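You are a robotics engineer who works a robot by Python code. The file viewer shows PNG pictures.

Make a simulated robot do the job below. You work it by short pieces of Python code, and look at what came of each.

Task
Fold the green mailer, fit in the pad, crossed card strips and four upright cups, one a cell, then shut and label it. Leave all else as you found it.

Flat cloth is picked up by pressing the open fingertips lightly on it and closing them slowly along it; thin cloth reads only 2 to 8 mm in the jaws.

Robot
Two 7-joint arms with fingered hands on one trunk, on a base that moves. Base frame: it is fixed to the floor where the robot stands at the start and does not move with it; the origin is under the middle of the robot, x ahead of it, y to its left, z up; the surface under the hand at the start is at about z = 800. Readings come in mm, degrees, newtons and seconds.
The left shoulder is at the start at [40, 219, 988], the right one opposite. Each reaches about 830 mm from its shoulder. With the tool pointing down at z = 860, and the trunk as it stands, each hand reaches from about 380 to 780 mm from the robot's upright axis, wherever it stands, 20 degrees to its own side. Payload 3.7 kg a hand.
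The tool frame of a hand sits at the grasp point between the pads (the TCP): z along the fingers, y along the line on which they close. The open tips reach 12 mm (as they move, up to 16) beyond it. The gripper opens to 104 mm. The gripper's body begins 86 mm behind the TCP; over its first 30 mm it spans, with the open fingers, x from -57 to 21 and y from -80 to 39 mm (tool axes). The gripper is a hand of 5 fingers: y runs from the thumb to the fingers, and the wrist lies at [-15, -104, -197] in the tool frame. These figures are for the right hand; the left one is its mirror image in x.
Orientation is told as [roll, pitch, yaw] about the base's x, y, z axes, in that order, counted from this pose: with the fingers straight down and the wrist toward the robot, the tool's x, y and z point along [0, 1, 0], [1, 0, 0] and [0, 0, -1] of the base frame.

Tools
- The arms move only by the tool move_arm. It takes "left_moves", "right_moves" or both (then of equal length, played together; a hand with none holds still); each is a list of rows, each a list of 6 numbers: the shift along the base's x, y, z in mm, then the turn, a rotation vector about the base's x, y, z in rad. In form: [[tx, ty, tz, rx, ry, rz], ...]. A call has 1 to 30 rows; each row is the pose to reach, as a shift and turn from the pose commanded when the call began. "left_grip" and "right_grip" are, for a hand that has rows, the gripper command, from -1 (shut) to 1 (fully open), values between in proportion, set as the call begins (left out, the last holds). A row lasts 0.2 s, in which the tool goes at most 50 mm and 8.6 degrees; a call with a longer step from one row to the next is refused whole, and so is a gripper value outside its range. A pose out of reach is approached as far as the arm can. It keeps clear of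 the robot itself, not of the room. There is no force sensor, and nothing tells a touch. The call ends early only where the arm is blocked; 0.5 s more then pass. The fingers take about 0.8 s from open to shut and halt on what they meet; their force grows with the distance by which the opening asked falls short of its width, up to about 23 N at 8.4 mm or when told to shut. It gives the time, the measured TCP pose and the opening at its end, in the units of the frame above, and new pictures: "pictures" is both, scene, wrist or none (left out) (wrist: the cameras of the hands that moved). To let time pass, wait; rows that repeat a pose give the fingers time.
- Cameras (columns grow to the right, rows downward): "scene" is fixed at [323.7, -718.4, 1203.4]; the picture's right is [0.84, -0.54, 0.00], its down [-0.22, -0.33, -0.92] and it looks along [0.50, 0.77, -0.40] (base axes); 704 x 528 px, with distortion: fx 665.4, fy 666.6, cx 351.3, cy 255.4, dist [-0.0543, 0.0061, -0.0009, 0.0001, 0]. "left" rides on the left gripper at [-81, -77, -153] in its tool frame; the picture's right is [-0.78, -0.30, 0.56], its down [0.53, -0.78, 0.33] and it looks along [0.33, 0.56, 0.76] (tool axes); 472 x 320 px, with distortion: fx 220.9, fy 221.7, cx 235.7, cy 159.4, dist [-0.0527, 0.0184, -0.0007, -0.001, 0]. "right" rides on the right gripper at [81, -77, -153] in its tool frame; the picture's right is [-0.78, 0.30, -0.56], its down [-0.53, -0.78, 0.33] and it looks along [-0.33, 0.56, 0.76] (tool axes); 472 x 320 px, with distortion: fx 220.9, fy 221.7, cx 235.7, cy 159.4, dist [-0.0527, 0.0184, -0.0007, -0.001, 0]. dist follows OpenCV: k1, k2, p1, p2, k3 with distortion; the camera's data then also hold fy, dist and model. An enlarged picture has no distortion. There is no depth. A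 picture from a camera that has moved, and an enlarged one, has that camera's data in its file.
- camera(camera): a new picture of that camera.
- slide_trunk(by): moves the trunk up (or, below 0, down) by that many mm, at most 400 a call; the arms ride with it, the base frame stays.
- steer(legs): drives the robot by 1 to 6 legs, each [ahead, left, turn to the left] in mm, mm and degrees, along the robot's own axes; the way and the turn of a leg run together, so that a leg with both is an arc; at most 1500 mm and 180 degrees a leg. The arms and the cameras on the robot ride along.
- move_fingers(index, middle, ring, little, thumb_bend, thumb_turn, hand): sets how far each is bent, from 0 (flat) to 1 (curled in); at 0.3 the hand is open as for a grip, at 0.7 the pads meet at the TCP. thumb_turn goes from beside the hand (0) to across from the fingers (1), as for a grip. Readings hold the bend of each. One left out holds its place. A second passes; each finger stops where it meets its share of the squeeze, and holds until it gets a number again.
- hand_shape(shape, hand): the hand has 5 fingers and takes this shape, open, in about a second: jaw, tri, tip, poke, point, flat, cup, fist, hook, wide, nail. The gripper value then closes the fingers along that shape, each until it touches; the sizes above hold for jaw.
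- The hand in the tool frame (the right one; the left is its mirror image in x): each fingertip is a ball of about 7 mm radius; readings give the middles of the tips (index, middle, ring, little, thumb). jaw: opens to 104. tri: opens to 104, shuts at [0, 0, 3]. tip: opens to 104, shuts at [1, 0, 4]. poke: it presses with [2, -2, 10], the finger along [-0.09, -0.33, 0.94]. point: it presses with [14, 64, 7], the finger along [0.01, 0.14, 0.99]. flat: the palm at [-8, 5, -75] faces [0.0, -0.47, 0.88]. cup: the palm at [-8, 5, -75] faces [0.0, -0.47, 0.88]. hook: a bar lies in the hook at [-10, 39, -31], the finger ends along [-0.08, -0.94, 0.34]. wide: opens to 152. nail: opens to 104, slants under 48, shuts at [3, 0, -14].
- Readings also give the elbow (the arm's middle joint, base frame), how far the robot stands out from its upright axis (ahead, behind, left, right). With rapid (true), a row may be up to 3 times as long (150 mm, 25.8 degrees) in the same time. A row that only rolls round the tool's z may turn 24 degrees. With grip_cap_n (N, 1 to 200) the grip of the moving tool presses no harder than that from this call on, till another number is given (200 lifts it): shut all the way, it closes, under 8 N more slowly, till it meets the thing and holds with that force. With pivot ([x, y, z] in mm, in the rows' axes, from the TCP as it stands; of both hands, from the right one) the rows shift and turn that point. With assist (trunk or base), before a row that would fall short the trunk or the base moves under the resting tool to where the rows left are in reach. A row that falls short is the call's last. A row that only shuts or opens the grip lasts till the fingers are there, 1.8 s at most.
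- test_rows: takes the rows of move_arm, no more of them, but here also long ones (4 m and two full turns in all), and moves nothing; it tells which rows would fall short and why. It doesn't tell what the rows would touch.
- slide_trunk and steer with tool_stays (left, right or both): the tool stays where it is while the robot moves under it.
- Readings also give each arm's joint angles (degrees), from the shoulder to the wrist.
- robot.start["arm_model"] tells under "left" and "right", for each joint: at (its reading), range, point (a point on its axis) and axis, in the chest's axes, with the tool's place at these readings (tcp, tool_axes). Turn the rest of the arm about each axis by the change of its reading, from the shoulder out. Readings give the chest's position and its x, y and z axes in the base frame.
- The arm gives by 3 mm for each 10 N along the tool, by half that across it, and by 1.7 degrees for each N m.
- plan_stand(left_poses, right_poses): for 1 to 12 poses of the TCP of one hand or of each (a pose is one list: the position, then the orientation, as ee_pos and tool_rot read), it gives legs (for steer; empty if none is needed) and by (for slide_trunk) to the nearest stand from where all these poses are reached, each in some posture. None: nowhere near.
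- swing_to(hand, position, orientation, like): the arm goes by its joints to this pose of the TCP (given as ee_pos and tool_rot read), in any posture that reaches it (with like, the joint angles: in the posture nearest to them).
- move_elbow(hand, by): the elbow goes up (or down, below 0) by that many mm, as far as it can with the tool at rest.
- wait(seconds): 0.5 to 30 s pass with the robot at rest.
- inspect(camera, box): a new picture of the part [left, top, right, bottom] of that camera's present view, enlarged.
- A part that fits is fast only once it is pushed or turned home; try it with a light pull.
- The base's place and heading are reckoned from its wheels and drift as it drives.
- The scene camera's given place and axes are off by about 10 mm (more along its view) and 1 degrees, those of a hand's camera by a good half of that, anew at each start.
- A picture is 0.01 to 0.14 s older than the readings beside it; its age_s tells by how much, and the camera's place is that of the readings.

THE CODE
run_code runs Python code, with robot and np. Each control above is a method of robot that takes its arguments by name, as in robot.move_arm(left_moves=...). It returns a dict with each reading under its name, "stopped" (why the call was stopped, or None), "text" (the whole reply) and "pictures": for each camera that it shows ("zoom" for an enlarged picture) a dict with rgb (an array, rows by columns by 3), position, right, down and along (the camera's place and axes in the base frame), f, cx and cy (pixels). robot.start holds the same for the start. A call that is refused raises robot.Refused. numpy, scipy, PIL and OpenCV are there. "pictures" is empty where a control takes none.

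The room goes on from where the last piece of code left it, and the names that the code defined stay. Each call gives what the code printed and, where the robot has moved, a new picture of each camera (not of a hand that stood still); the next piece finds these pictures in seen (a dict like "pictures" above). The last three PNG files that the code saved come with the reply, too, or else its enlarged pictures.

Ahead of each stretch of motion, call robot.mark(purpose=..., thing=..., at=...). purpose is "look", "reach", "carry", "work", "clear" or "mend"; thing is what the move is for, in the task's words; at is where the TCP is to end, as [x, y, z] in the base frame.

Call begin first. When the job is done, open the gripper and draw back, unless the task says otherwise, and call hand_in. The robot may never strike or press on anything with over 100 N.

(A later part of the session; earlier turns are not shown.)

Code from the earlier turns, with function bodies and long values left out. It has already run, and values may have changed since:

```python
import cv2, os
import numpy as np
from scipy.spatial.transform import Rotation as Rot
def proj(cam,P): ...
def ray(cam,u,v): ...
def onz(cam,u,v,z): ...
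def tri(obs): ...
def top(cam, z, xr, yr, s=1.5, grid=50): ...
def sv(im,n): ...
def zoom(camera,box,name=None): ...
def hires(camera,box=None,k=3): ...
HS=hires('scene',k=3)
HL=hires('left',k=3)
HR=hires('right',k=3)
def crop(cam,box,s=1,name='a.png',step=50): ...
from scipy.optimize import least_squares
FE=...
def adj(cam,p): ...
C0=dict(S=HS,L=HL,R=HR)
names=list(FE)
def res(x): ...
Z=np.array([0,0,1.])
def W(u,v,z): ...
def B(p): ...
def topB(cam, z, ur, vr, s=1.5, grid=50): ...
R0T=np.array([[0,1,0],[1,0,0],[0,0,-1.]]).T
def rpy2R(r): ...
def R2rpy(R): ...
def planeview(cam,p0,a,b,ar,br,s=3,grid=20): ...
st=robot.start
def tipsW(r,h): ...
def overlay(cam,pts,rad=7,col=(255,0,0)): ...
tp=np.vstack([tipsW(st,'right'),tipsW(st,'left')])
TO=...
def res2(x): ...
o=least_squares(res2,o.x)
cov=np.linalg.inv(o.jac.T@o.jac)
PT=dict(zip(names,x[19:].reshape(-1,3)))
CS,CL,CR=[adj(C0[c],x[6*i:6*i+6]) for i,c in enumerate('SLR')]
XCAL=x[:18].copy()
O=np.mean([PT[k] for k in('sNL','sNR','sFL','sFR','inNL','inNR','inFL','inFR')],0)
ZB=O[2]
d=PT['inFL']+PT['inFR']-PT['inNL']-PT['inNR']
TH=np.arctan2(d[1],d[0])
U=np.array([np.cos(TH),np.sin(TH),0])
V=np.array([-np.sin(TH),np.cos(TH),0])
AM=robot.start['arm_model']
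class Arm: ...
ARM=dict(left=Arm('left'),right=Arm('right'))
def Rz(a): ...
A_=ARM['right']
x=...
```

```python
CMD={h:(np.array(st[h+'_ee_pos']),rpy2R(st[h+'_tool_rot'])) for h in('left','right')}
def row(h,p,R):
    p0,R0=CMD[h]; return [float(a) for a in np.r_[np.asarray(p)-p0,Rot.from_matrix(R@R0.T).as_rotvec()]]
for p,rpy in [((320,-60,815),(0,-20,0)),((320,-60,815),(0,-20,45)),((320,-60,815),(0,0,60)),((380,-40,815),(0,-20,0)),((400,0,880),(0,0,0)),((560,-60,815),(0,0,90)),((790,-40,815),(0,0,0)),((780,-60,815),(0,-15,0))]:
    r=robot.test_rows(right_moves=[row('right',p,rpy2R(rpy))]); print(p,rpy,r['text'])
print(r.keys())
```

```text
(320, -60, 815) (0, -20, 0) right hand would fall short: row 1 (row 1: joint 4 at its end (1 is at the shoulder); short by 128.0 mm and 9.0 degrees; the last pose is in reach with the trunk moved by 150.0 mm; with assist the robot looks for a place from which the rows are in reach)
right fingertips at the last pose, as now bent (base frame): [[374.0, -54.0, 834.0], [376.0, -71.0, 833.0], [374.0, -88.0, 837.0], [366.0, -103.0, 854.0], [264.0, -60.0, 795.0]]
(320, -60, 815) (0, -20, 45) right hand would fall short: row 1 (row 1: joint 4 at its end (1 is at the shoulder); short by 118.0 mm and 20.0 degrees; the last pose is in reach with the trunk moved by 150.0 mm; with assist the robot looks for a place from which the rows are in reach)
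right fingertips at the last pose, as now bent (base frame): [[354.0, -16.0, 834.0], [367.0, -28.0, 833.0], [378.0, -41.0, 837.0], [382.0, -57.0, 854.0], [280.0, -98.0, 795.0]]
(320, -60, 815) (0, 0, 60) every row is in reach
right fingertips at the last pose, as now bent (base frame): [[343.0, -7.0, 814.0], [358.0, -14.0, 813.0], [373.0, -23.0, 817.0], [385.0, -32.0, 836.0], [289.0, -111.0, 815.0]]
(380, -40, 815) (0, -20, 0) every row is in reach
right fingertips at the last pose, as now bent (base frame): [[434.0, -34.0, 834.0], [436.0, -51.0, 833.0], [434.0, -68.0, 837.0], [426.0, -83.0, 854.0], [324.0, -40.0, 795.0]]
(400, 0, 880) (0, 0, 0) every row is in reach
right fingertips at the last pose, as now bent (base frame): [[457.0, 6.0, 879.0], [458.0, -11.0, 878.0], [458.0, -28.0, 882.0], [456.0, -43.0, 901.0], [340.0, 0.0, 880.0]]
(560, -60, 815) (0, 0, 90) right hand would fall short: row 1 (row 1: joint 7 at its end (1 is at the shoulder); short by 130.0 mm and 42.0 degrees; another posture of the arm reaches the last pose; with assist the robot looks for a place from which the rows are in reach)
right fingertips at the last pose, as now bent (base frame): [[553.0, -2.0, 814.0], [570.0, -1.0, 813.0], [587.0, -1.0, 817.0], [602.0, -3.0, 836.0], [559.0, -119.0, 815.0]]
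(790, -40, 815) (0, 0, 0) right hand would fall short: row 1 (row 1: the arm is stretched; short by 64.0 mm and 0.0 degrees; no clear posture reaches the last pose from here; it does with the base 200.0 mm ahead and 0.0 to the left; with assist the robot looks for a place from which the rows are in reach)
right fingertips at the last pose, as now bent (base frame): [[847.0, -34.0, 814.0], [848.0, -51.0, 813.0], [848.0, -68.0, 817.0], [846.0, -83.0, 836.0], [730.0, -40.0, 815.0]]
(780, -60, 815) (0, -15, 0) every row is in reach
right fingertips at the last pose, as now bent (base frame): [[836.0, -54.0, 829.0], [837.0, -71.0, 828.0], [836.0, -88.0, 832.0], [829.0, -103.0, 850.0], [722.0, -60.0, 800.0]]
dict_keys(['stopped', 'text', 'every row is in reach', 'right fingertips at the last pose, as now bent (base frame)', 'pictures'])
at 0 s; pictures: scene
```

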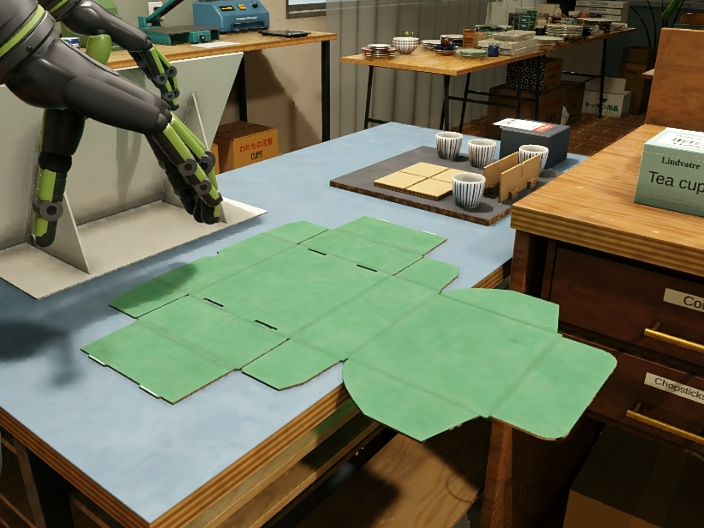

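```python
def swivel_ik(h,p,R,hc,sw,branch):
    """joint solution with a chosen elbow swivel (deg below the outward direction)"""
    A_=ARM[h]; pc=np.array(p,float)-[0,0,hc]
    q0=np.array([70,40,-45,90,70,-70,30.]) if branch==0 else np.array([70,40,-45,90,-110,70,-150.])
    best=None
    for j7 in (0,90,-90,180):
        q=q0.copy(); q[6]=((q[6]+j7+180)%360)-180
        rng=A_.rng.copy(); A_.rng=rng.copy(); A_.rng[4]=[-400,400]; A_.rng[6]=[-400,400]; A_.rng[2]=[sw-2.001,sw+2.001]
        q[2]=sw
        q,ep,er=A_.ik(pc,R,q,80); A_.rng=rng
        if ep<1 and er<.5: best=q;break
    if best is None: return None
    q=best
    if (q[5]<0)!=(branch==0): q=q+[0,0,0,0,180,0,180]; q[5]*=-1
    q[4]=(q[4]+180)%360-180; q[6]=(q[6]+180)%360-180
    return q
for p in [(540,-60,815),(420,-20,850)]:
  for pitch in (0,-25):
    print(p,pitch)
    for yaw in (-90,-60,-30,0,30,60,90,120):
        q=swivel_ik('right',p,rpy2R([0,pitch,yaw]),1090,-45,0)
        if q is not None: print(yaw,q.round(0),'elbow',(ARM['right'].fk(q)[2][3]+[0,0,1090]).round(0))
```

```text
(540, -60, 815) 0
-30 [  46.    4.  -45.   91.   -1. -110.   67.] elbow [ 278. -227.  882.]
0 [ 46.  14. -45.  98.  16. -95.  46.] elbow [ 271. -281.  883.]
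30 [ 48.  22. -45.  97.  39. -80.  18.] elbow [ 271. -323.  901.]
60 [ 52.  23. -45.  86.  63. -75. -18.] elbow [ 282. -331.  921.]
90 [ 59.  18. -45.  69.  79. -85. -54.] elbow [ 307. -305.  944.]
120 [  67.    8.  -45.   46.   82. -101.  -89.] elbow [ 334. -250.  978.]
(540, -60, 815) -25
-30 [ 30.  -3. -45.  96. -40. -97.  61.] elbow [ 211. -191.  825.]
0 [ 29.  15. -45. 110. -13. -77.  49.] elbow [ 202. -289.  828.]
30 [ 34.  32. -45. 109.  23. -51.  26.] elbow [ 206. -373.  869.]
60 [ 42.  35. -45.  93.  80. -45. -30.] elbow [ 228. -390.  901.]
90 [ 53.  25. -45.  65. 107. -73. -72.] elbow [ 281. -342.  927.]
(420, -20, 850) 0
30 [  41.   18.  -45.  122.   30. -100.   32.] elbow [ 250. -302.  869.]
60 [ 46.  25. -45. 116.  55. -86.   4.] elbow [ 259. -339.  896.]
90 [ 50.  23. -45. 103.  76. -88. -29.] elbow [ 276. -332.  913.]
120 [  55.   16.  -45.   89.   86. -101.  -59.] elbow [ 299. -294.  925.]
(420, -20, 850) -25
0 [ 10.  -1. -45. 130. -34. -89.  32.] elbow [ 109. -200.  781.]
30 [ 24.  27. -45. 134.   9. -72.  32.] elbow [ 168. -349.  831.]
60 [ 34.  40. -45. 123.  56. -49.  -0.] elbow [ 190. -413.  890.]
90 [ 43.  36. -45. 103.  99. -62. -48.] elbow [ 230. -392.  905.]
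120 [ 52.  22. -45.  78. 110. -92. -73.] elbow [ 283. -323.  917.]
at 0 s; pictures: none, as the robot has not moved
```

```python
ZT=799.0
def Rax(a,deg): return Rot.from_rotvec(np.radians(deg)*np.asarray(a,float)/np.linalg.norm(a)).as_matrix()
def seg(a,b,r0,r1=None,step=7):
    a=np.array(a,float);b=np.array(b,float); r1=r0 if r1 is None else r1
    n=max(2,int(np.linalg.norm(b-a)/max(step,0.6*min(r0,r1)))+2); t=np.linspace(0,1,n)[:,None]
    return np.hstack([a+(b-a)*t,r0+(r1-r0)*t])
MCP=np.array([[12,33,-74],[-8,35,-76],[-27,33,-76],[-44,28,-77.]])
LEN=np.array([[41,24,17.5],[43,25,17.5],[41,24,17.5],[33,19,14.]])
def chain(base,L,tip,sgn,k=0.75):
    d=np.array(tip)-base; D=np.linalg.norm(d); best=None
    for a in np.radians(np.arange(0,110,1.)):
        an=np.array([0,a,a*(1+k)]); e=np.array([(L*np.cos(an)).sum(),(L*np.sin(an)).sum()])
        if best is None or abs(np.linalg.norm(e)-D)<best[0]: best=(abs(np.linalg.norm(e)-D),an,e)
    _,an,e=best; an=an-np.arctan2(e[1],e[0]); s=D/np.linalg.norm(e)
    e1=d/D; e2=np.cross([sgn,0,0],e1); e2/=np.linalg.norm(e2)
    P=[base]
    for l,a in zip(L,an): P.append(P[-1]+s*l*(np.cos(a)*e1+np.sin(a)*e2))
    return np.array(P)
def handmodel(h,tips):
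    T=np.array(tips,float).copy(); m=1 if h=='right' else -1; T[:,0]*=m; parts={}
    for i,n in enumerate(('index','middle','ring','little')):
        P=chain(MCP[i],LEN[i],T[i],1)
        parts[n]=np.vstack([seg(P[0],P[1],9.5,9),seg(P[1],P[2],9,8),seg(P[2],P[3],8,7)[:-1]]); parts[n+'_tip']=np.r_[T[i],7][None]
    P=chain(np.array([5,-25,-90.]),np.array([44,34,21.]),T[4],-1,1.0)
    parts['thumb']=np.vstack([seg(P[0],P[1],18,13),seg(P[1],P[2],10,9),seg(P[2],P[3],9,7.5)[:-1]]); parts['thumb_tip']=np.r_[T[4],7.5][None]
    parts['palm']=np.vstack([seg([0.6*(x+15)-15,-38,-108],MCP[i]+[0,-2,0],20,12) for i,x in enumerate(MCP[:,0])])
    parts['wrist']=seg([-15,-62,-141],[-15,-104,-197],40,45)
    parts['cam']=np.vstack([seg([81,-77,-153],[88,-90,-170],22),seg([70,-90,-165],[15,-85,-170],12)])
    for p in parts.values(): p[:,0]*=m
    return parts
TIPS={h:np.array(st[h+'_fingertips']) for h in ARM}
def handW(parts,p,R): return {k:np.hstack([v[:,:3]@R.T+p,v[:,3:]]) for k,v in parts.items()}
def chestT(r): return np.array(r['chest position']),np.array(r['chest axes']).T
def armW(h,q,ch):
    c,Rc=ch; P=ARM[h].fk(q)[2]@Rc.T+c
    return dict(upper=seg(P[1],P[3],60,55),fore=seg(P[3],P[5],52,45))
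def polydist(S,o,a,b,poly,t):
    """spheres S to a plate: origin o, axes a,b, convex outline poly (ccw), half thickness t"""
    d=S[:,:3]-o; x=np.stack([d@a,d@b],1); n=d@np.cross(a,b); poly=np.asarray(poly,float)
    A=poly;E=np.roll(poly,-1,0)-poly; w=x[:,None]-A[None]
    cr=E[None,:,0]*w[...,1]-E[None,:,1]*w[...,0]; ins=(cr>=0).all(1)|(cr<=0).all(1)
    tt=np.clip((w*E).sum(-1)/(E*E).sum(-1),0,1); de=np.linalg.norm(w-tt[...,None]*E,axis=-1).min(1); de[ins]=0
    dn=np.abs(n)-t
    return np.where(de>0,np.hypot(de,np.maximum(dn,0)),dn)-S[:,3]
def rect(a0,a1,b0,b1): return [(a0,b0),(a1,b0),(a1,b1),(a0,b1)]
def room():
    s=np.array([0,-160,265.]); L=np.linalg.norm(s); sv_=(s[1]*V+s[2]*Z)/L
    return dict(table=(W(0,0,ZT-18),U,V,rect(-381,905,-190,460),18),
      stand=(W(0,429,ZT),U,sv_,rect(-235,186,0,L),3),
      standfoot=(W(0,0,ZT+1.5),U,V,rect(-235,186,226,432),1.5),
      gusN=(W(-152,0,ZT),V,Z,[(243,0),(429,0),(310,197)],2),gusF=(W(99,0,ZT),V,Z,[(238,0),(426,0),(305,197)],2),
      cab=(W(0,0,450),U,V,rect(222,900,-1500,-192),447),tea=(W(0,0,950),U,V,rect(325,460,-480,-325),55))
def clear(parts,obs,skip=()):
    out=[]
    for k,S in parts.items():
        for n,o in obs.items():
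            if (k,n) in skip or k in skip or n in skip: continue
            d=polydist(S,*o).min() if isinstance(o,tuple) else (np.linalg.norm(S[:,None,:3]-o[None,:,:3],axis=-1)-S[:,None,3]-o[None,:,3]).min()
            out.append((round(float(d),1),k,n))
    return sorted(out)
ENV=room()
goal=W(-675,-20,0); th=np.degrees(TH)-0.1
t=np.radians(th); Vm=np.array([[np.sin(t),-(1-np.cos(t))],[1-np.cos(t),np.sin(t)]])/t
al=np.linalg.solve(Vm,goal[:2]-[1.3,0.4]); print(goal,al,th)
for s in np.linspace(0,1,6):
    tt=max(t*s,1e-6); d=np.array([[np.sin(tt),-(1-np.cos(tt))],[1-np.cos(tt),np.sin(tt)]])/tt@al*s
    ch=(np.r_[d+[2,0],1088],Rz(np.degrees(tt))); parts={}
    for h in ARM:
        q=st[h+'_joint angles']; p,R,_,_=ARM[h].fk(q)
        for k,v in {**armW(h,q,ch),**handW(handmodel(h,TIPS[h]),ch[1]@p+ch[0],ch[1]@R)}.items(): parts[h[0]+k]=v
    print(s,clear(parts,ENV)[:3])
# model drawn over the scene picture
def drawS(cam,partsl,col=(255,0,0)):
    c=dict(cam); im=cam['rgb'].copy()
    for parts in partsl:
        for S in parts.values():
            for s in S:
                uv=proj(cam,s[:3]); d=(s[:3]-cam['position'])@cam['along']
                if d>30 and abs(uv).max()<9000: cv2.circle(im,(int(uv[0]),int(uv[1])),int(cam['f']*s[3]/d),col,1,cv2.LINE_AA)
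    c['rgb']=im; return c
def drawP(cam,plates,col=(255,0,255)):
    c=dict(cam); im=cam['rgb'].copy()
    for o,a,b,poly,t in plates.values():
        P=np.array([o+x*a+y*b for x,y in poly])
        for i in range(len(P)):
            Q=P[i]+np.linspace(0,1,12)[:,None]*(P[(i+1)%len(P)]-P[i]); uv=proj(cam,Q); ok=((Q-cam['position'])@cam['along']>20)&(np.abs(uv).max(1)<9000)
            if 'dist' in cam: ok&=((Q-cam['position'])@cam['along'])/np.linalg.norm(Q-cam['position'],axis=1)>0.55
            for j in range(11):
                if ok[j] and ok[j+1]: cv2.line(im,tuple((uv[j]*16).astype(int).tolist()),tuple((uv[j+1]*16).astype(int).tolist()),col,1,cv2.LINE_AA,4)
    c['rgb']=im; return c
hs=[handW(handmodel(h,TIPS[h]),np.array(st[h+'_ee_pos']),rpy2R(st[h+'_tool_rot'])) for h in ARM]
crop(drawP(drawS(CS,hs),ENV),[0,0,1100,950],1,'a.png',100)
```

```text
[  72.18147858 -247.66846082    0.        ] [  27.30293767 -257.84364518] 19.803835712614365
0.0 [(55.7, 'lthumb_tip', 'stand'), (60.2, 'lthumb', 'stand'), (64.1, 'lring_tip', 'stand')]
0.2 [(62.7, 'lthumb_tip', 'stand'), (67.0, 'lthumb', 'stand'), (67.1, 'lring_tip', 'stand')]
0.4 [(70.9, 'lring_tip', 'stand'), (71.4, 'lthumb_tip', 'stand'), (75.2, 'lring', 'stand')]
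0.6000000000000001 [(75.4, 'lring_tip', 'stand'), (79.6, 'lring', 'stand'), (82.4, 'lthumb_tip', 'stand')]
0.8 [(78.7, 'lfore', 'stand'), (80.9, 'lring_tip', 'stand'), (84.8, 'lring', 'stand')]
1.0 [(79.6, 'lfore', 'stand'), (86.7, 'lupper', 'stand'), (87.3, 'lring_tip', 'stand')]
at 0 s; pictures: a.png
```

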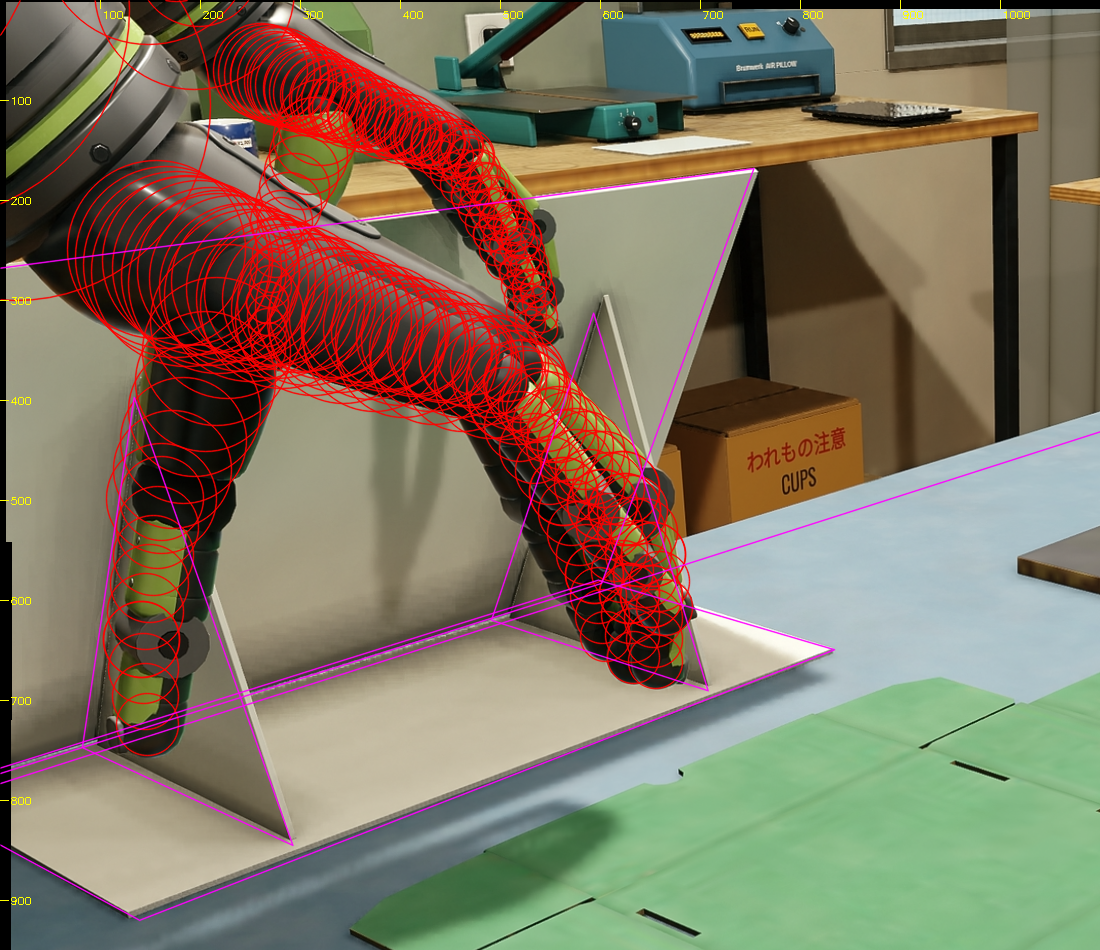

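```python
def brief(r,hands=('left','right')):
    global LAST
    LAST=r
    print('t',r.get('clock'),'stopped:',r['stopped'],'robot',r.get('robot x, y, heading'),'chest',r.get('chest position'))
    for h in hands:
        TIPS[h]=np.array(r[h+'_fingertips'])
        rp=R2rpy(Rz(-np.degrees(TH))@rpy2R(r[h+'_tool_rot']))
        print(' ',h,'B',B(np.array(r[h+'_ee_pos'])).round(1),'rpyB',rp.round(1),'open',r[h+'_opening'],'q',np.round(r[h+'_joint angles']).astype(int).tolist(),'elbowB',B(np.array(r[h+'_elbow'])).round(0))
def sync(r,hands=('left','right')):
    for h in hands: CMD[h]=(np.array(r[h+'_ee_pos']),rpy2R(r[h+'_tool_rot']))
robot.mark(purpose='reach',thing='green mailer',at=[float(a) for a in W(-235,-235,1117)])
r=robot.slide_trunk(by=100); brief(r)
r=robot.steer(legs=[[27,-258,19.8]]); brief(r); sync(r); print(r['text'])
```

```text
t 1.8 stopped: None robot [1.3, 0.4, 0.1] chest [3.0, -0.2, 1085.3]
  left B [ -68.5  226.  1119.2] rpyB [  0.2   0.1 -19.9] open 103.5 q [91, 29, -44, 86, 55, -111, 38] elbowB [-232.  464. 1107.]
  right B [-315.7 -115.4 1116.9] rpyB [  0.    0.1 -19.8] open 103.8 q [95, 46, -47, 112, -104, 114, -126] elbowB [-554. -265. 1121.]
t 4.2 stopped: None robot [67.7, -245.5, 19.3] chest [71.5, -245.7, 1086.2]
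  left B [-115.5  163.5 1119.5] rpyB [ 0.1  0.1 -0.7] open 103.5 q [92, 29, -44, 86, 55, -111, 38] elbowB [-350.  338. 1109.]
  right B [-239.9 -239.1 1117.3] rpyB [ 0.1  0.1 -0.8] open 103.8 q [95, 46, -47, 112, -104, 114, -126] elbowB [-416. -459. 1119.]
clock: 4.2
left_ee_pos: [535.8, 115.4, 1119.5]
left_tool_rot: [0.1, 0.1, 19.2]
left_opening: 103.5
left_shape: jaw
left_bend: [0.3, 0.3, 0.3, 0.3, 0.3, 0.97]
left_fingertips: [[-6.1, 58.4, 3.0], [11.1, 58.4, 3.9], [27.9, 60.0, 0.3], [43.0, 57.5, -18.8], [-1.2, -58.9, 1.8]]
left_joint angles: [91.5, 28.9, -44.0, 85.8, 55.0, -110.6, 37.6]
left_elbow: [255.4, 199.9, 1109.4]
right_ee_pos: [555.9, -305.6, 1117.3]
right_tool_rot: [0.1, 0.1, 19.1]
right_opening: 103.8
right_shape: jaw
right_bend: [0.3, 0.3, 0.3, 0.3, 0.3, 0.97]
right_fingertips: [[5.8, 57.8, 3.4], [-11.5, 58.9, 4.0], [-28.1, 58.8, -0.1], [-43.0, 56.9, -19.5], [-0.2, -59.0, 1.6]]
right_joint angles: [95.2, 46.3, -47.3, 112.0, -104.4, 114.3, -125.5]
right_elbow: [464.9, -572.6, 1118.7]
trunk travel left (down, up): [-323.0, 149.0]
robot x, y, heading: [67.7, -245.5, 19.3]
stands out: [635.0, 387.0, 438.0, 517.0]
chest position: [71.5, -245.7, 1086.2]
chest axes: [[0.9445, 0.3286, -0.0022], [-0.3286, 0.9445, 0.001], [0.0024, -0.0003, 1.0]]
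at 4 s; pictures: scene, right, left
```

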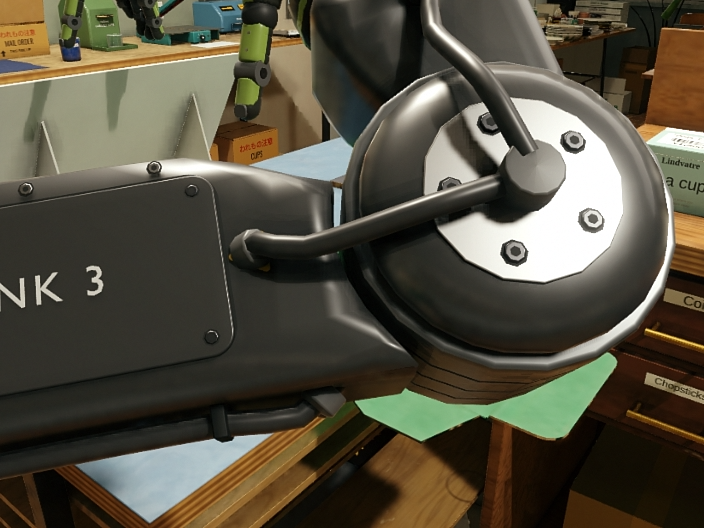

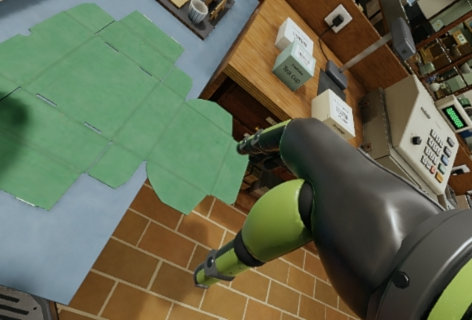

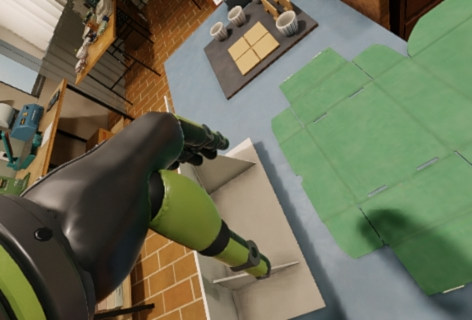

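```python
def axesM(c): return np.array([c['right'],c['down'],c['along']]).T
CAL={}
for h,c0,c1 in (('left',HL,CL),('right',HR,CR)):
    M0=axesM(c0);M1=axesM(c1); CAL[h]=np.r_[M0.T@(c1['position']-c0['position']),np.degrees(Rot.from_matrix(M0.T@M1).as_rotvec())]
print(CAL)
SCAL=XCAL[:6].copy()
def fix(cam,h,cal=None):
    if h=='scene': return adj(cam,SCAL if cal is None else cal)
    p=CAL[h] if cal is None else cal
    M=axesM(cam); M1=M@Rot.from_rotvec(np.radians(p[3:])).as_matrix(); c=dict(cam)
    c['position']=np.asarray(cam['position'])+M@p[:3]; c['right'],c['down'],c['along']=M1.T
    return c
HL2=hires('left',k=3);HR2=hires('right',k=3)
sv(HL2['rgb'],'a.png');sv(HR2['rgb'],'b.png')
```

```text
{'left': array([ 0.20890982,  4.34992755, -4.06351655,  0.55337255,  0.2089699 ,
        0.81033724]), 'right': array([ 4.87789288,  0.41680016, -1.74284777,  0.56656804, -0.20244248,
       -0.0096392 ])}
at 4 s; pictures: a.png, b.png
```

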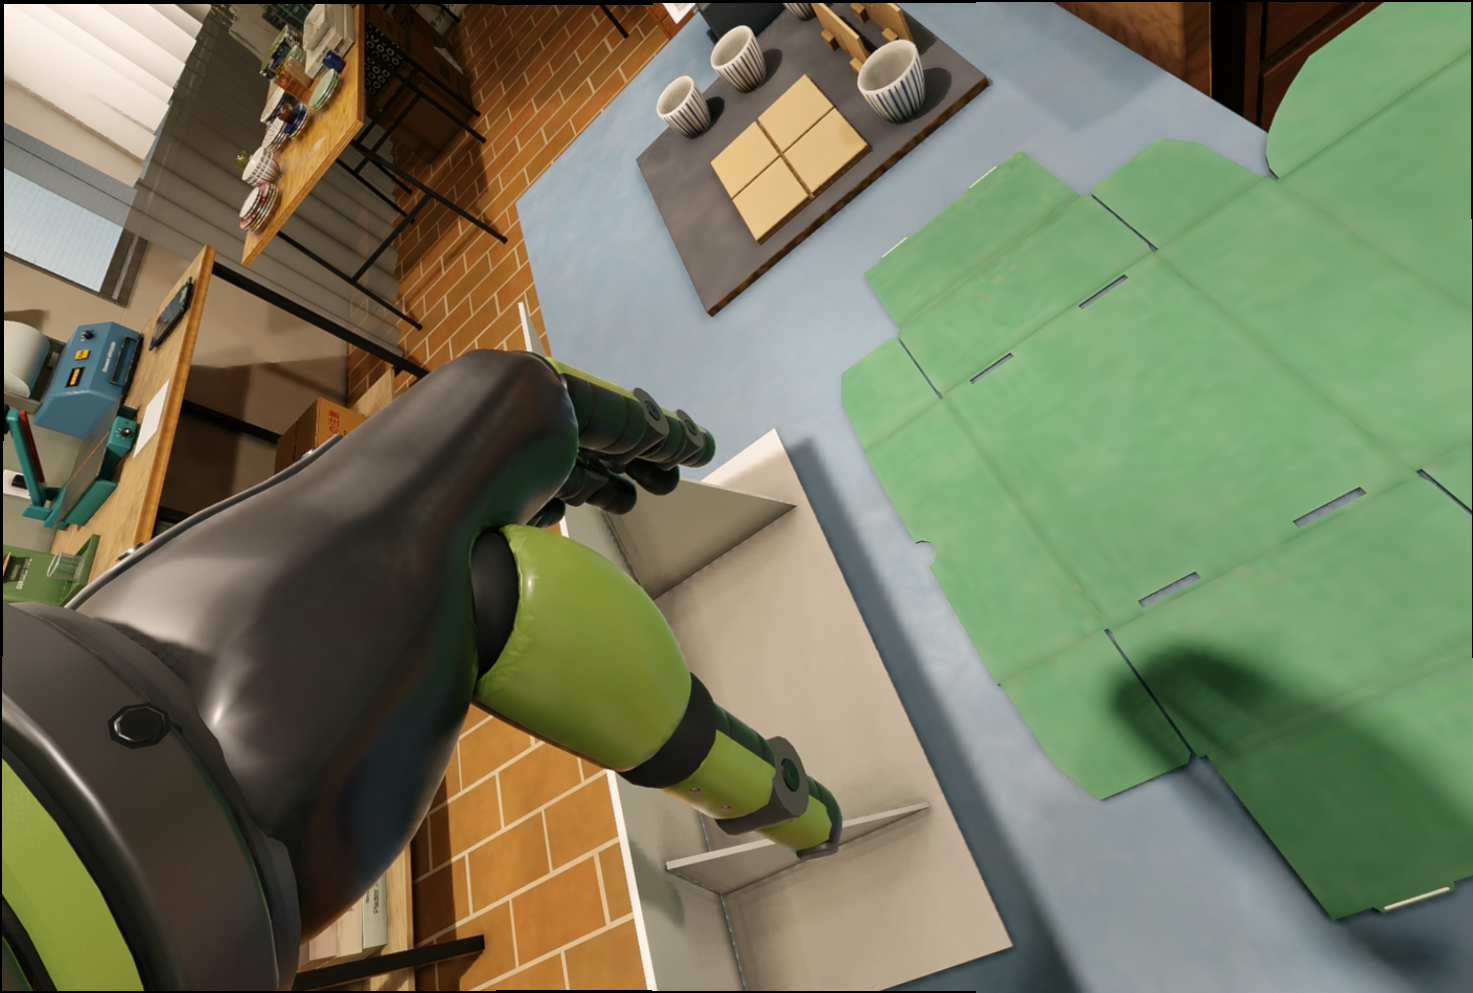

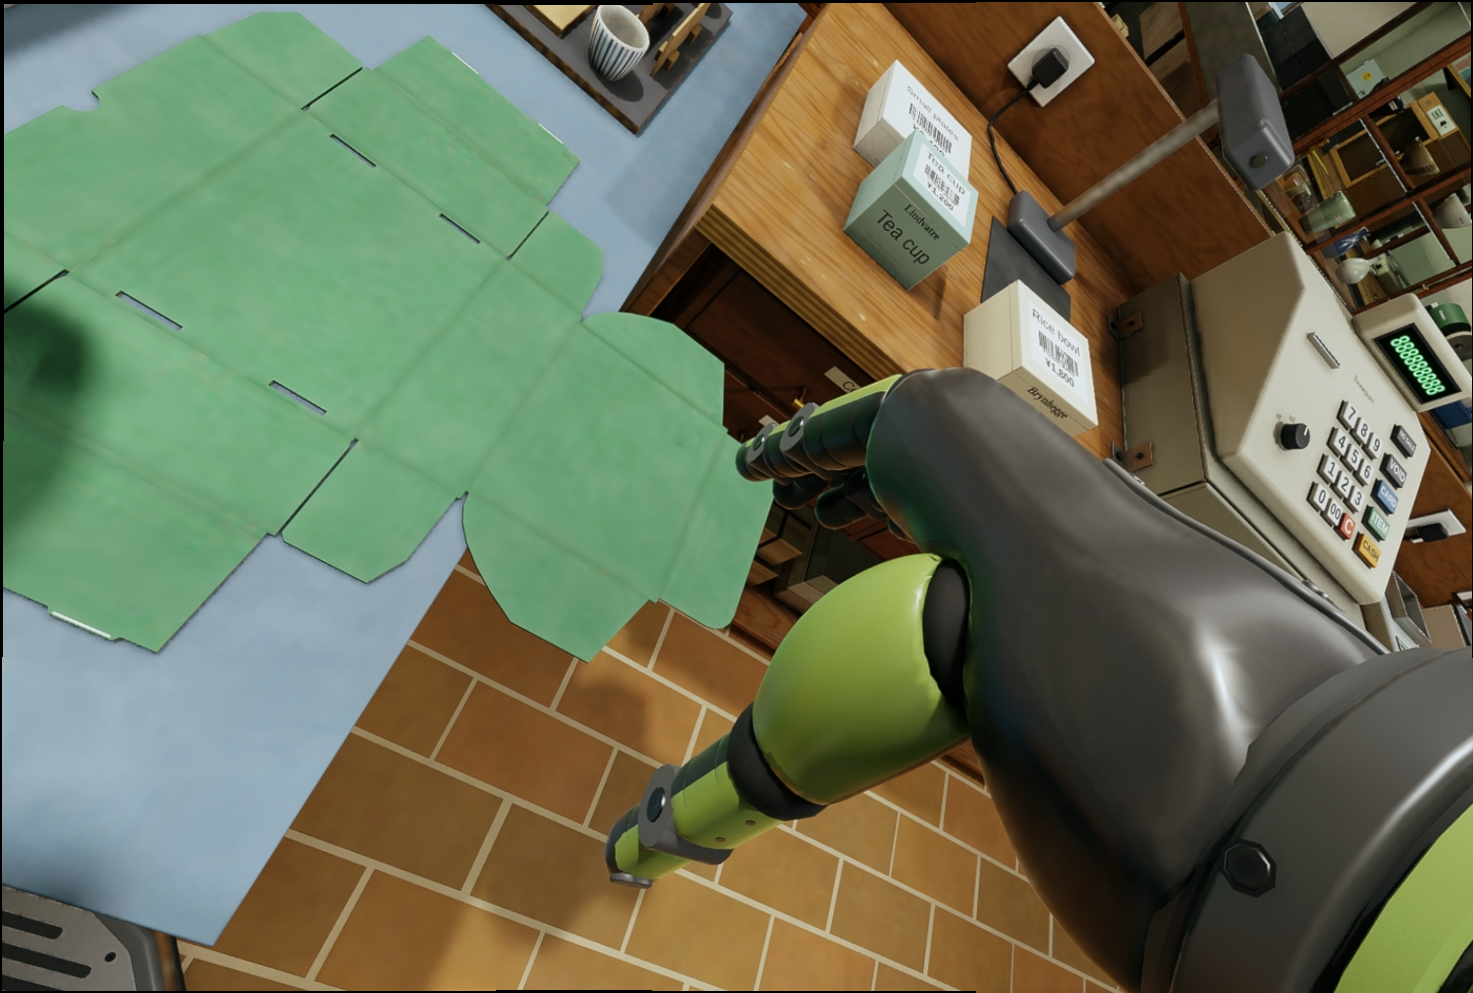

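```python
L2=dict(inFL=(864,272),inFR=(1021,151),sFL=(991,368),sFR=(1103,292),sNL=(1168,589),sNR=(1329,507),earNL=(1101,799),inNL=(1334,919),notF=(915,541),notN=(930,567),_trNL=(711,314),_trNR=(988,80),_trFL=(636,160),_pNL=(757,240),_pNR=(868,144),_pFL=(710,165))
R2=dict(inFL=(428,36),inFR=(579,161),sFL=(353,150),sFR=(460,228),sNL=(149,310),sNR=(297,397),inNR=(158,652),earNR=(367,582),notF=(92,91),notN=(61,105),_dF1=(724,364),_dF2=(674,323),_dN1=(587,661),_dN2=(511,622),_trNR=(636,131))
def drift(cam,d,c=np.array([70,-245,0.])):
    R=Rz(d[2]); o=dict(cam); o['position']=R@(cam['position']-c)+c+[d[0],d[1],0]
    for k in('right','down','along'): o[k]=R@cam[k]
    return o
def res3(x):
    sc_,cl,cr,zt,d,nz=x[:6],x[6:12],x[12:18],x[18],x[19:22],x[22:46].reshape(4,6); P=dict(zip(names,x[46:].reshape(-1,3)))
    cams=dict(S=adj(HS,sc_),L=adj(fix(HL,'l',cl),nz[0]),R=adj(fix(HR,'r',cr),nz[1]))
    c2=[(drift(adj(fix(HL2,'l',cl),nz[2]),d),L2),(drift(adj(fix(HR2,'r',cr),nz[3]),d),R2)]
    r=[]
    for n in names:
        for c,uv in FE[n].items(): r+=list(proj(cams[c],P[n])-uv)
        if n[0]!='_': r.append((P[n][2]-zt)/0.3)
    for c,F in c2:
        for n,uv in F.items(): r+=list(proj(c,P[n])-uv)
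    ct=dict(S=cams['S'],L=fix(HL,'l',cl),R=fix(HR,'r',cr))
    for c,i,uv in TO: r+=list((proj(ct[c],tp[i])-uv)/3.0)
    r+=list(sc_[:3]/8)+list(sc_[3:]/.7)+list(cl[:3]/3.5)+list(cl[3:]/.4)+list(cr[:3]/3.5)+list(cr[3:]/.4)+[(zt-803)/10]+list(d/[6,6,.6])+list((nz/[.5,.5,.5,.08,.08,.08]).ravel())
    return np.array(r)
o3=least_squares(res3,np.r_[SCAL,CAL['left'],CAL['right'],ZB,0,0,0,np.zeros(24),np.array([PT[n] for n in names]).ravel()]); x=o3.x
print(o3.cost,x[:18].reshape(3,6).round(2),x[18],x[19:22].round(2),x[22:46].reshape(4,6).round(2))
print(np.sqrt(np.diag(np.linalg.inv(o3.jac.T@o3.jac)))[:22].round(2))
d=x[19:22]; c=np.array([70,-245,0.])
PT={n:Rz(-d[2])@(p-c-[d[0],d[1],0])+c for n,p in zip(names,x[46:].reshape(-1,3))}
CAL['left']=x[6:12].copy();CAL['right']=x[12:18].copy()
# scene camera in the present (reckoned) frame
CSt=adj(HS,x[:6]); Rd=Rz(-d[2]); pos=Rd@(CSt['position']-c-[d[0],d[1],0])+c
SCAL=np.r_[pos-HS['position'],np.degrees(Rot.from_matrix(Rd@axesM(CSt)@np.linalg.inv(axesM(HS))).as_rotvec())]
O=np.mean([PT[k] for k in('sNL','sNR','sFL','sFR','inNL','inNR','inFL','inFR')],0); ZB=O[2]; O[2]=0
dd=PT['inFL']+PT['inFR']-PT['inNL']-PT['inNR']; TH=np.arctan2(dd[1],dd[0]); U=np.array([np.cos(TH),np.sin(TH),0]); V=np.array([-np.sin(TH),np.cos(TH),0])
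print(O,np.degrees(TH),ZB,SCAL.round(2))
for n in names: print(n,B(PT[n]).round(1))
cl,cr=fix(HL2,'left'),fix(HR2,'right')
print('table corner',B(onz(cr,213,945,ZB-3)),'foot',B(onz(cl,1012,946,ZB)),B(onz(cl,775,429,ZB)),'robot',B(np.array([67.7,-245.5,0])))
sv(topB(fix(HS,'scene'),ZB,(-300,300),(-450,200),2),'a.png')
```

```text
55.219665709104454 [[ 8.33  9.04 -4.52 -0.74  0.11  0.27]
 [ 0.23  4.17 -3.53  0.49  0.19  0.71]
 [ 4.17  0.29 -2.17  0.52 -0.02 -0.07]] 801.6291091771975 [ 0.59 -1.8   0.46] [[-0.5  -0.18  0.11  0.01  0.03 -0.06]
 [-0.23  0.39  0.22  0.06  0.02  0.01]
 [ 0.18  0.06  0.01 -0.01 -0.03  0.02]
 [-0.17 -0.07 -0.08 -0.02 -0.03  0.01]]
[1.19 1.54 1.07 0.08 0.08 0.1  0.69 0.69 0.89 0.13 0.15 0.12 0.65 0.74
 0.83 0.14 0.13 0.11 0.82 0.77 1.04 0.09]
[701.26231546  -2.14030024   0.        ] 19.442840482708938 801.6431535067821 [ 3.99  8.74 -4.52 -0.74  0.12 -0.2 ]
inNL [-268.8   80.6  801.6]
inNR [-268.7  -81.   801.7]
inFL [268.1  80.4 801.6]
inFR [267.6 -80.8 801.4]
earNL [-186.7  146.4  801.5]
earNR [-186.7 -146.7  801.6]
sNL [-101.2   46.2  801.7]
sNR [-101.4  -45.7  801.8]
sFL [102.5  46.1 801.7]
sFR [102.  -45.8 801.6]
notF [ 11.7 164.1 801.5]
notN [-11.3 164.2 801.8]
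_dF1 [ 165.  -303.2  800.3]
_dF2 [ 167.9 -237.6  799.4]
_dN1 [-164.9 -303.   800.4]
_dN2 [-165.9 -238.8  800.8]
_trNL [358.3 230.7 810.8]
_trNR [ 359.5 -105.1  809.2]
_trFL [701.9 232.1 809.4]
_pNL [385.6 146.9 819.8]
_pNR [387.5   7.5 819.3]
_pFL [554.8 147.  818.5]
table corner [-377.18477835 -186.31477354  798.64315351] foot [-236.73826287  233.46541028  801.64315351] [181.73616724 224.71793743 801.64315351] robot [-678.43905427  -18.59033832    0.        ]
at 4 s; pictures: a.png
```

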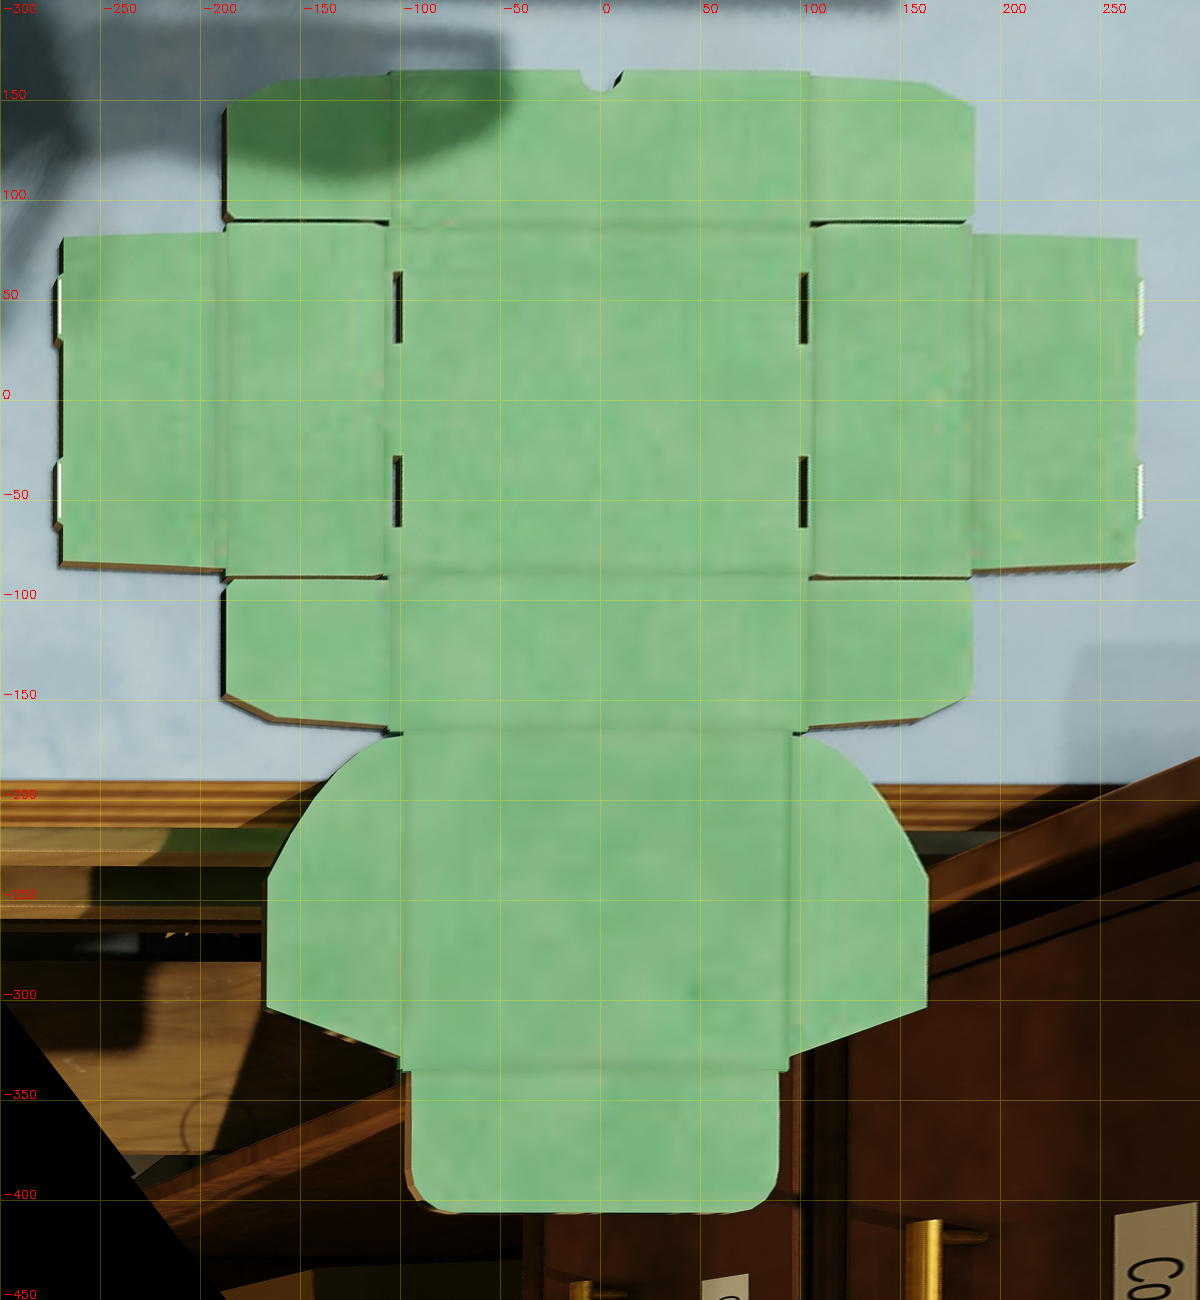

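```python
ZT=798.7; ENV=room(); ENV['table']=(W(0,0,ZT-18),U,V,rect(-377,905,-188,460),18)
BOX=dict(u=0,v=0,yaw=0,F=0,K=0,eFN=0,eFX=0,eKN=0,eKX=0,N1=0,N2=0,N3=0,X1=0,X2=0,X3=0,lid=0,dN=0,dX=0,tuck=0)
def boxframe(b):
    R=Rz(b['yaw']); return W(b['u'],b['v'],b.get('z',ZT+1.5)),R@U,R@V
def BP(b,u,v,z):
    o,a,c=boxframe(b); return o+u*a+v*c+(z-1.5)*Z     # z above the table
def invBP(b,p):
    o,a,c=boxframe(b); d=np.asarray(p)-o; return np.stack([d@a,d@c,d[...,2]+1.5],-1)
def fold(d,n,deg):
    t=np.radians(deg); return d*np.cos(t)+n*np.sin(t), n*np.cos(t)-d*np.sin(t)
def boxmodel(b):
    o,a,c=boxframe(b); P={}; T=1.5
    P['base']=(o,a,c,rect(-107.3,107.3,-86.3,86.3),T)
    for w,s in (('F',1),('K',-1)):
        ow=o+s*86.3*c; d,n=fold(s*c,Z,b[w]); P[w]=(ow,a,d,rect(-105,105,0,78.1),T)
        for e,su in (('N',-1),('X',1)):
            de,ne=fold(su*a,n,b['e'+w+e]); P['e'+w+e]=(ow+su*105*a,de,d,[(0,4.2),(78,4.2),(81.7,8),(81.7,60.3),(58,72.7),(0,76.5)],T)
        if w=='K':
            ol=ow+78.2*d; dl,nl=fold(d,n,b['lid']); P['lid']=(ol,a,dl,rect(-96,96,0,170),T)
            for e,su in (('N',-1),('X',1)):
                df,nf=fold(su*a,nl,b['d'+e]); P['d'+e]=(ol+su*96*a,df,dl,[(0,3),(12,5),(28,15),(44,32),(58,53),(69.5,74),(69.5,138.5),(0,164)],T)
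            dt,nt=fold(dl,nl,b['tuck']); P['tuck']=(ol+170*dl,a,dt,[(-92,0),(92,0),(92,54),(86,66),(75,71.5),(-75,71.5),(-86,66),(-92,54)],T)
    for e,su in (('N',-1),('X',1)):
        o1=o+su*107.3*a; d,n=fold(su*a,Z,b[e+'1']); P[e+'1']=(o1,d,c,rect(0,78.7,-88,88),T)
        o2=o1+78.7*d; d,n=fold(d,n,b[e+'2']); P[e+'2']=(o2,d,c,rect(0,6.5,-85,85),T)
        o3=o2+6.5*d; d,n=fold(d,n,b[e+'3']); P[e+'3']=(o3,d,c,[(0,-84),(75.8,-80.6),(79.5,-61),(79.5,61),(75.8,80.6),(0,84)],T)
    return P
def RB(yaw,pitch=0,roll=0):
    "tool orientation in the table's axes: roll, then pitch, then yaw"
    return Rz(np.degrees(TH)+yaw)@Rot.from_euler('xy',[roll,pitch],degrees=True).as_matrix()@R0T
def at(pt,local,R): return np.asarray(pt)-R@np.asarray(local,float),R
def solveq(h,p,R,q0,ch=None,it=80):
    c,Rc=ch or chestT(LAST); return ARM[h].ik(Rc.T@(p-c),Rc.T@R,q0,it)
def solve_sw(h,p,R,sw,ch=None):
    c,Rc=ch or chestT(LAST); return swivel_ik(h,Rc.T@(p-c),Rc.T@R,0,sw,0)
Rh=RB(40); ph,_=at(W(20,-20,ZB+7+90),[-11,106,-19],Rh)
for sw in (-20,-35,-50,-65):
    q=solve_sw('right',ph,Rh,sw); q2=solve_sw('right',ph+W(-100,-60,-90)-O,Rh,sw)
    print(sw,q.round(0),B(armW('right',q,chestT(LAST))['fore'][0,:3]).round(0),q2.round(0),B(armW('right',q2,chestT(LAST))['fore'][0,:3]).round(0))
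print(B(ph))
# how far the tool strays on a straight way in joint space
q1=np.array(LAST['right_joint angles']); qt=solve_sw('right',ph,Rh,-40); c,Rc=chestT(LAST)
for s in np.linspace(0,1,9): print(B(Rc@ARM['right'].fk(q1+(qt-q1)*s)[0]+c).round(0),end=' ')
```

```text
-20 [ 55.   3. -20.  76.  32. -91. -14.] [-368. -248.  918.] [ 31.  17. -20. 103.  37. -88. -10.] [-465. -325.  834.]
-35 [ 59.  12. -35.  76.  46. -83.  -5.] [-360. -295.  942.] [ 38.  29. -35. 103.  47. -78.   1.] [-452. -385.  874.]
-50 [ 66.  19. -50.  76.  57. -75.   2.] [-354. -330.  975.] [ 47.  38. -50. 103.  54. -69.   9.] [-439. -421.  918.]
-65 [ 74.  24. -65.  76.  67. -67.   7.] [-350. -352. 1014.] [ 57.  43. -65. 103.  58. -61.  15.] [-427. -442.  961.]
[-68.27137468 -79.70899775 879.64315351]
[-238. -238. 1120.] [-253. -105. 1137.] [-279.  -22. 1219.] [-256.  -13. 1327.] [-161.  -61. 1384.] [ -35. -119. 1335.] [  48. -143. 1188.] [  36. -122. 1010.] [-68. -80. 880.]
at 4 s; pictures: none, as the robot has not moved
```

```python
def L(a): return [float(x) for x in a]
qt=solve_sw('right',ph,Rh,-35)
robot.mark(purpose='reach',thing='green mailer',at=L(ph))
try:
    r=robot.swing_to(hand='right',position=L(ph),orientation=L(R2rpy(Rh)),like=L(qt)); brief(r); sync(r)
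    r=robot.hand_shape(shape='flat',hand='right'); r=robot.hand_shape(shape='nail',hand='left'); brief(r)
    print(r['right_fingertips'],r['left_fingertips'],r['right_bend'],r['left_bend'])
except robot.Refused as e: print('refused',e)
```

```text
t 9.8 stopped: None robot [67.7, -245.5, 19.3] chest [71.0, -244.9, 1084.7]
  left B [-117.1  167.8 1121.2] rpyB [ 0.   0.1 -0.2] open 103.5 q [92, 29, -44, 86, 55, -111, 38] elbowB [-353.  339. 1109.]
  right B [-67.9 -79.  879.4] rpyB [ 0.   0.  40.1] open 103.9 q [60, 12, -35, 77, 46, -84, -4] elbowB [-363. -291.  939.]
t 11.6 stopped: None robot [67.7, -245.5, 19.3] chest [71.0, -245.0, 1084.7]
  left B [-117.1  167.7 1121.3] rpyB [ 0.   0.1 -0.2] open 103.4 q [92, 29, -44, 86, 55, -111, 38] elbowB [-353.  339. 1109.]
  right B [-69.2 -79.  879.4] rpyB [ 0.  0. 40.] open 0.1 q [60, 12, -35, 77, 46, -84, -4] elbowB [-365. -298.  941.]
[[10.6, 93.2, -20.9], [-11.0, 105.1, -19.2], [-33.1, 97.0, -24.4], [-54.2, 72.6, -32.9], [41.0, 56.7, -46.7]] [[0.2, 58.3, 2.8], [9.0, -2.7, -45.9], [25.2, -7.8, -52.2], [37.0, -8.6, -56.1], [-1.2, -58.9, 1.8]] [0.01, 0.0, 0.0, 0.03, 0.7, 0.0] [0.31, 0.92, 0.93, 0.93, 0.3, 0.97]
at 12 s; pictures: scene, right
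```

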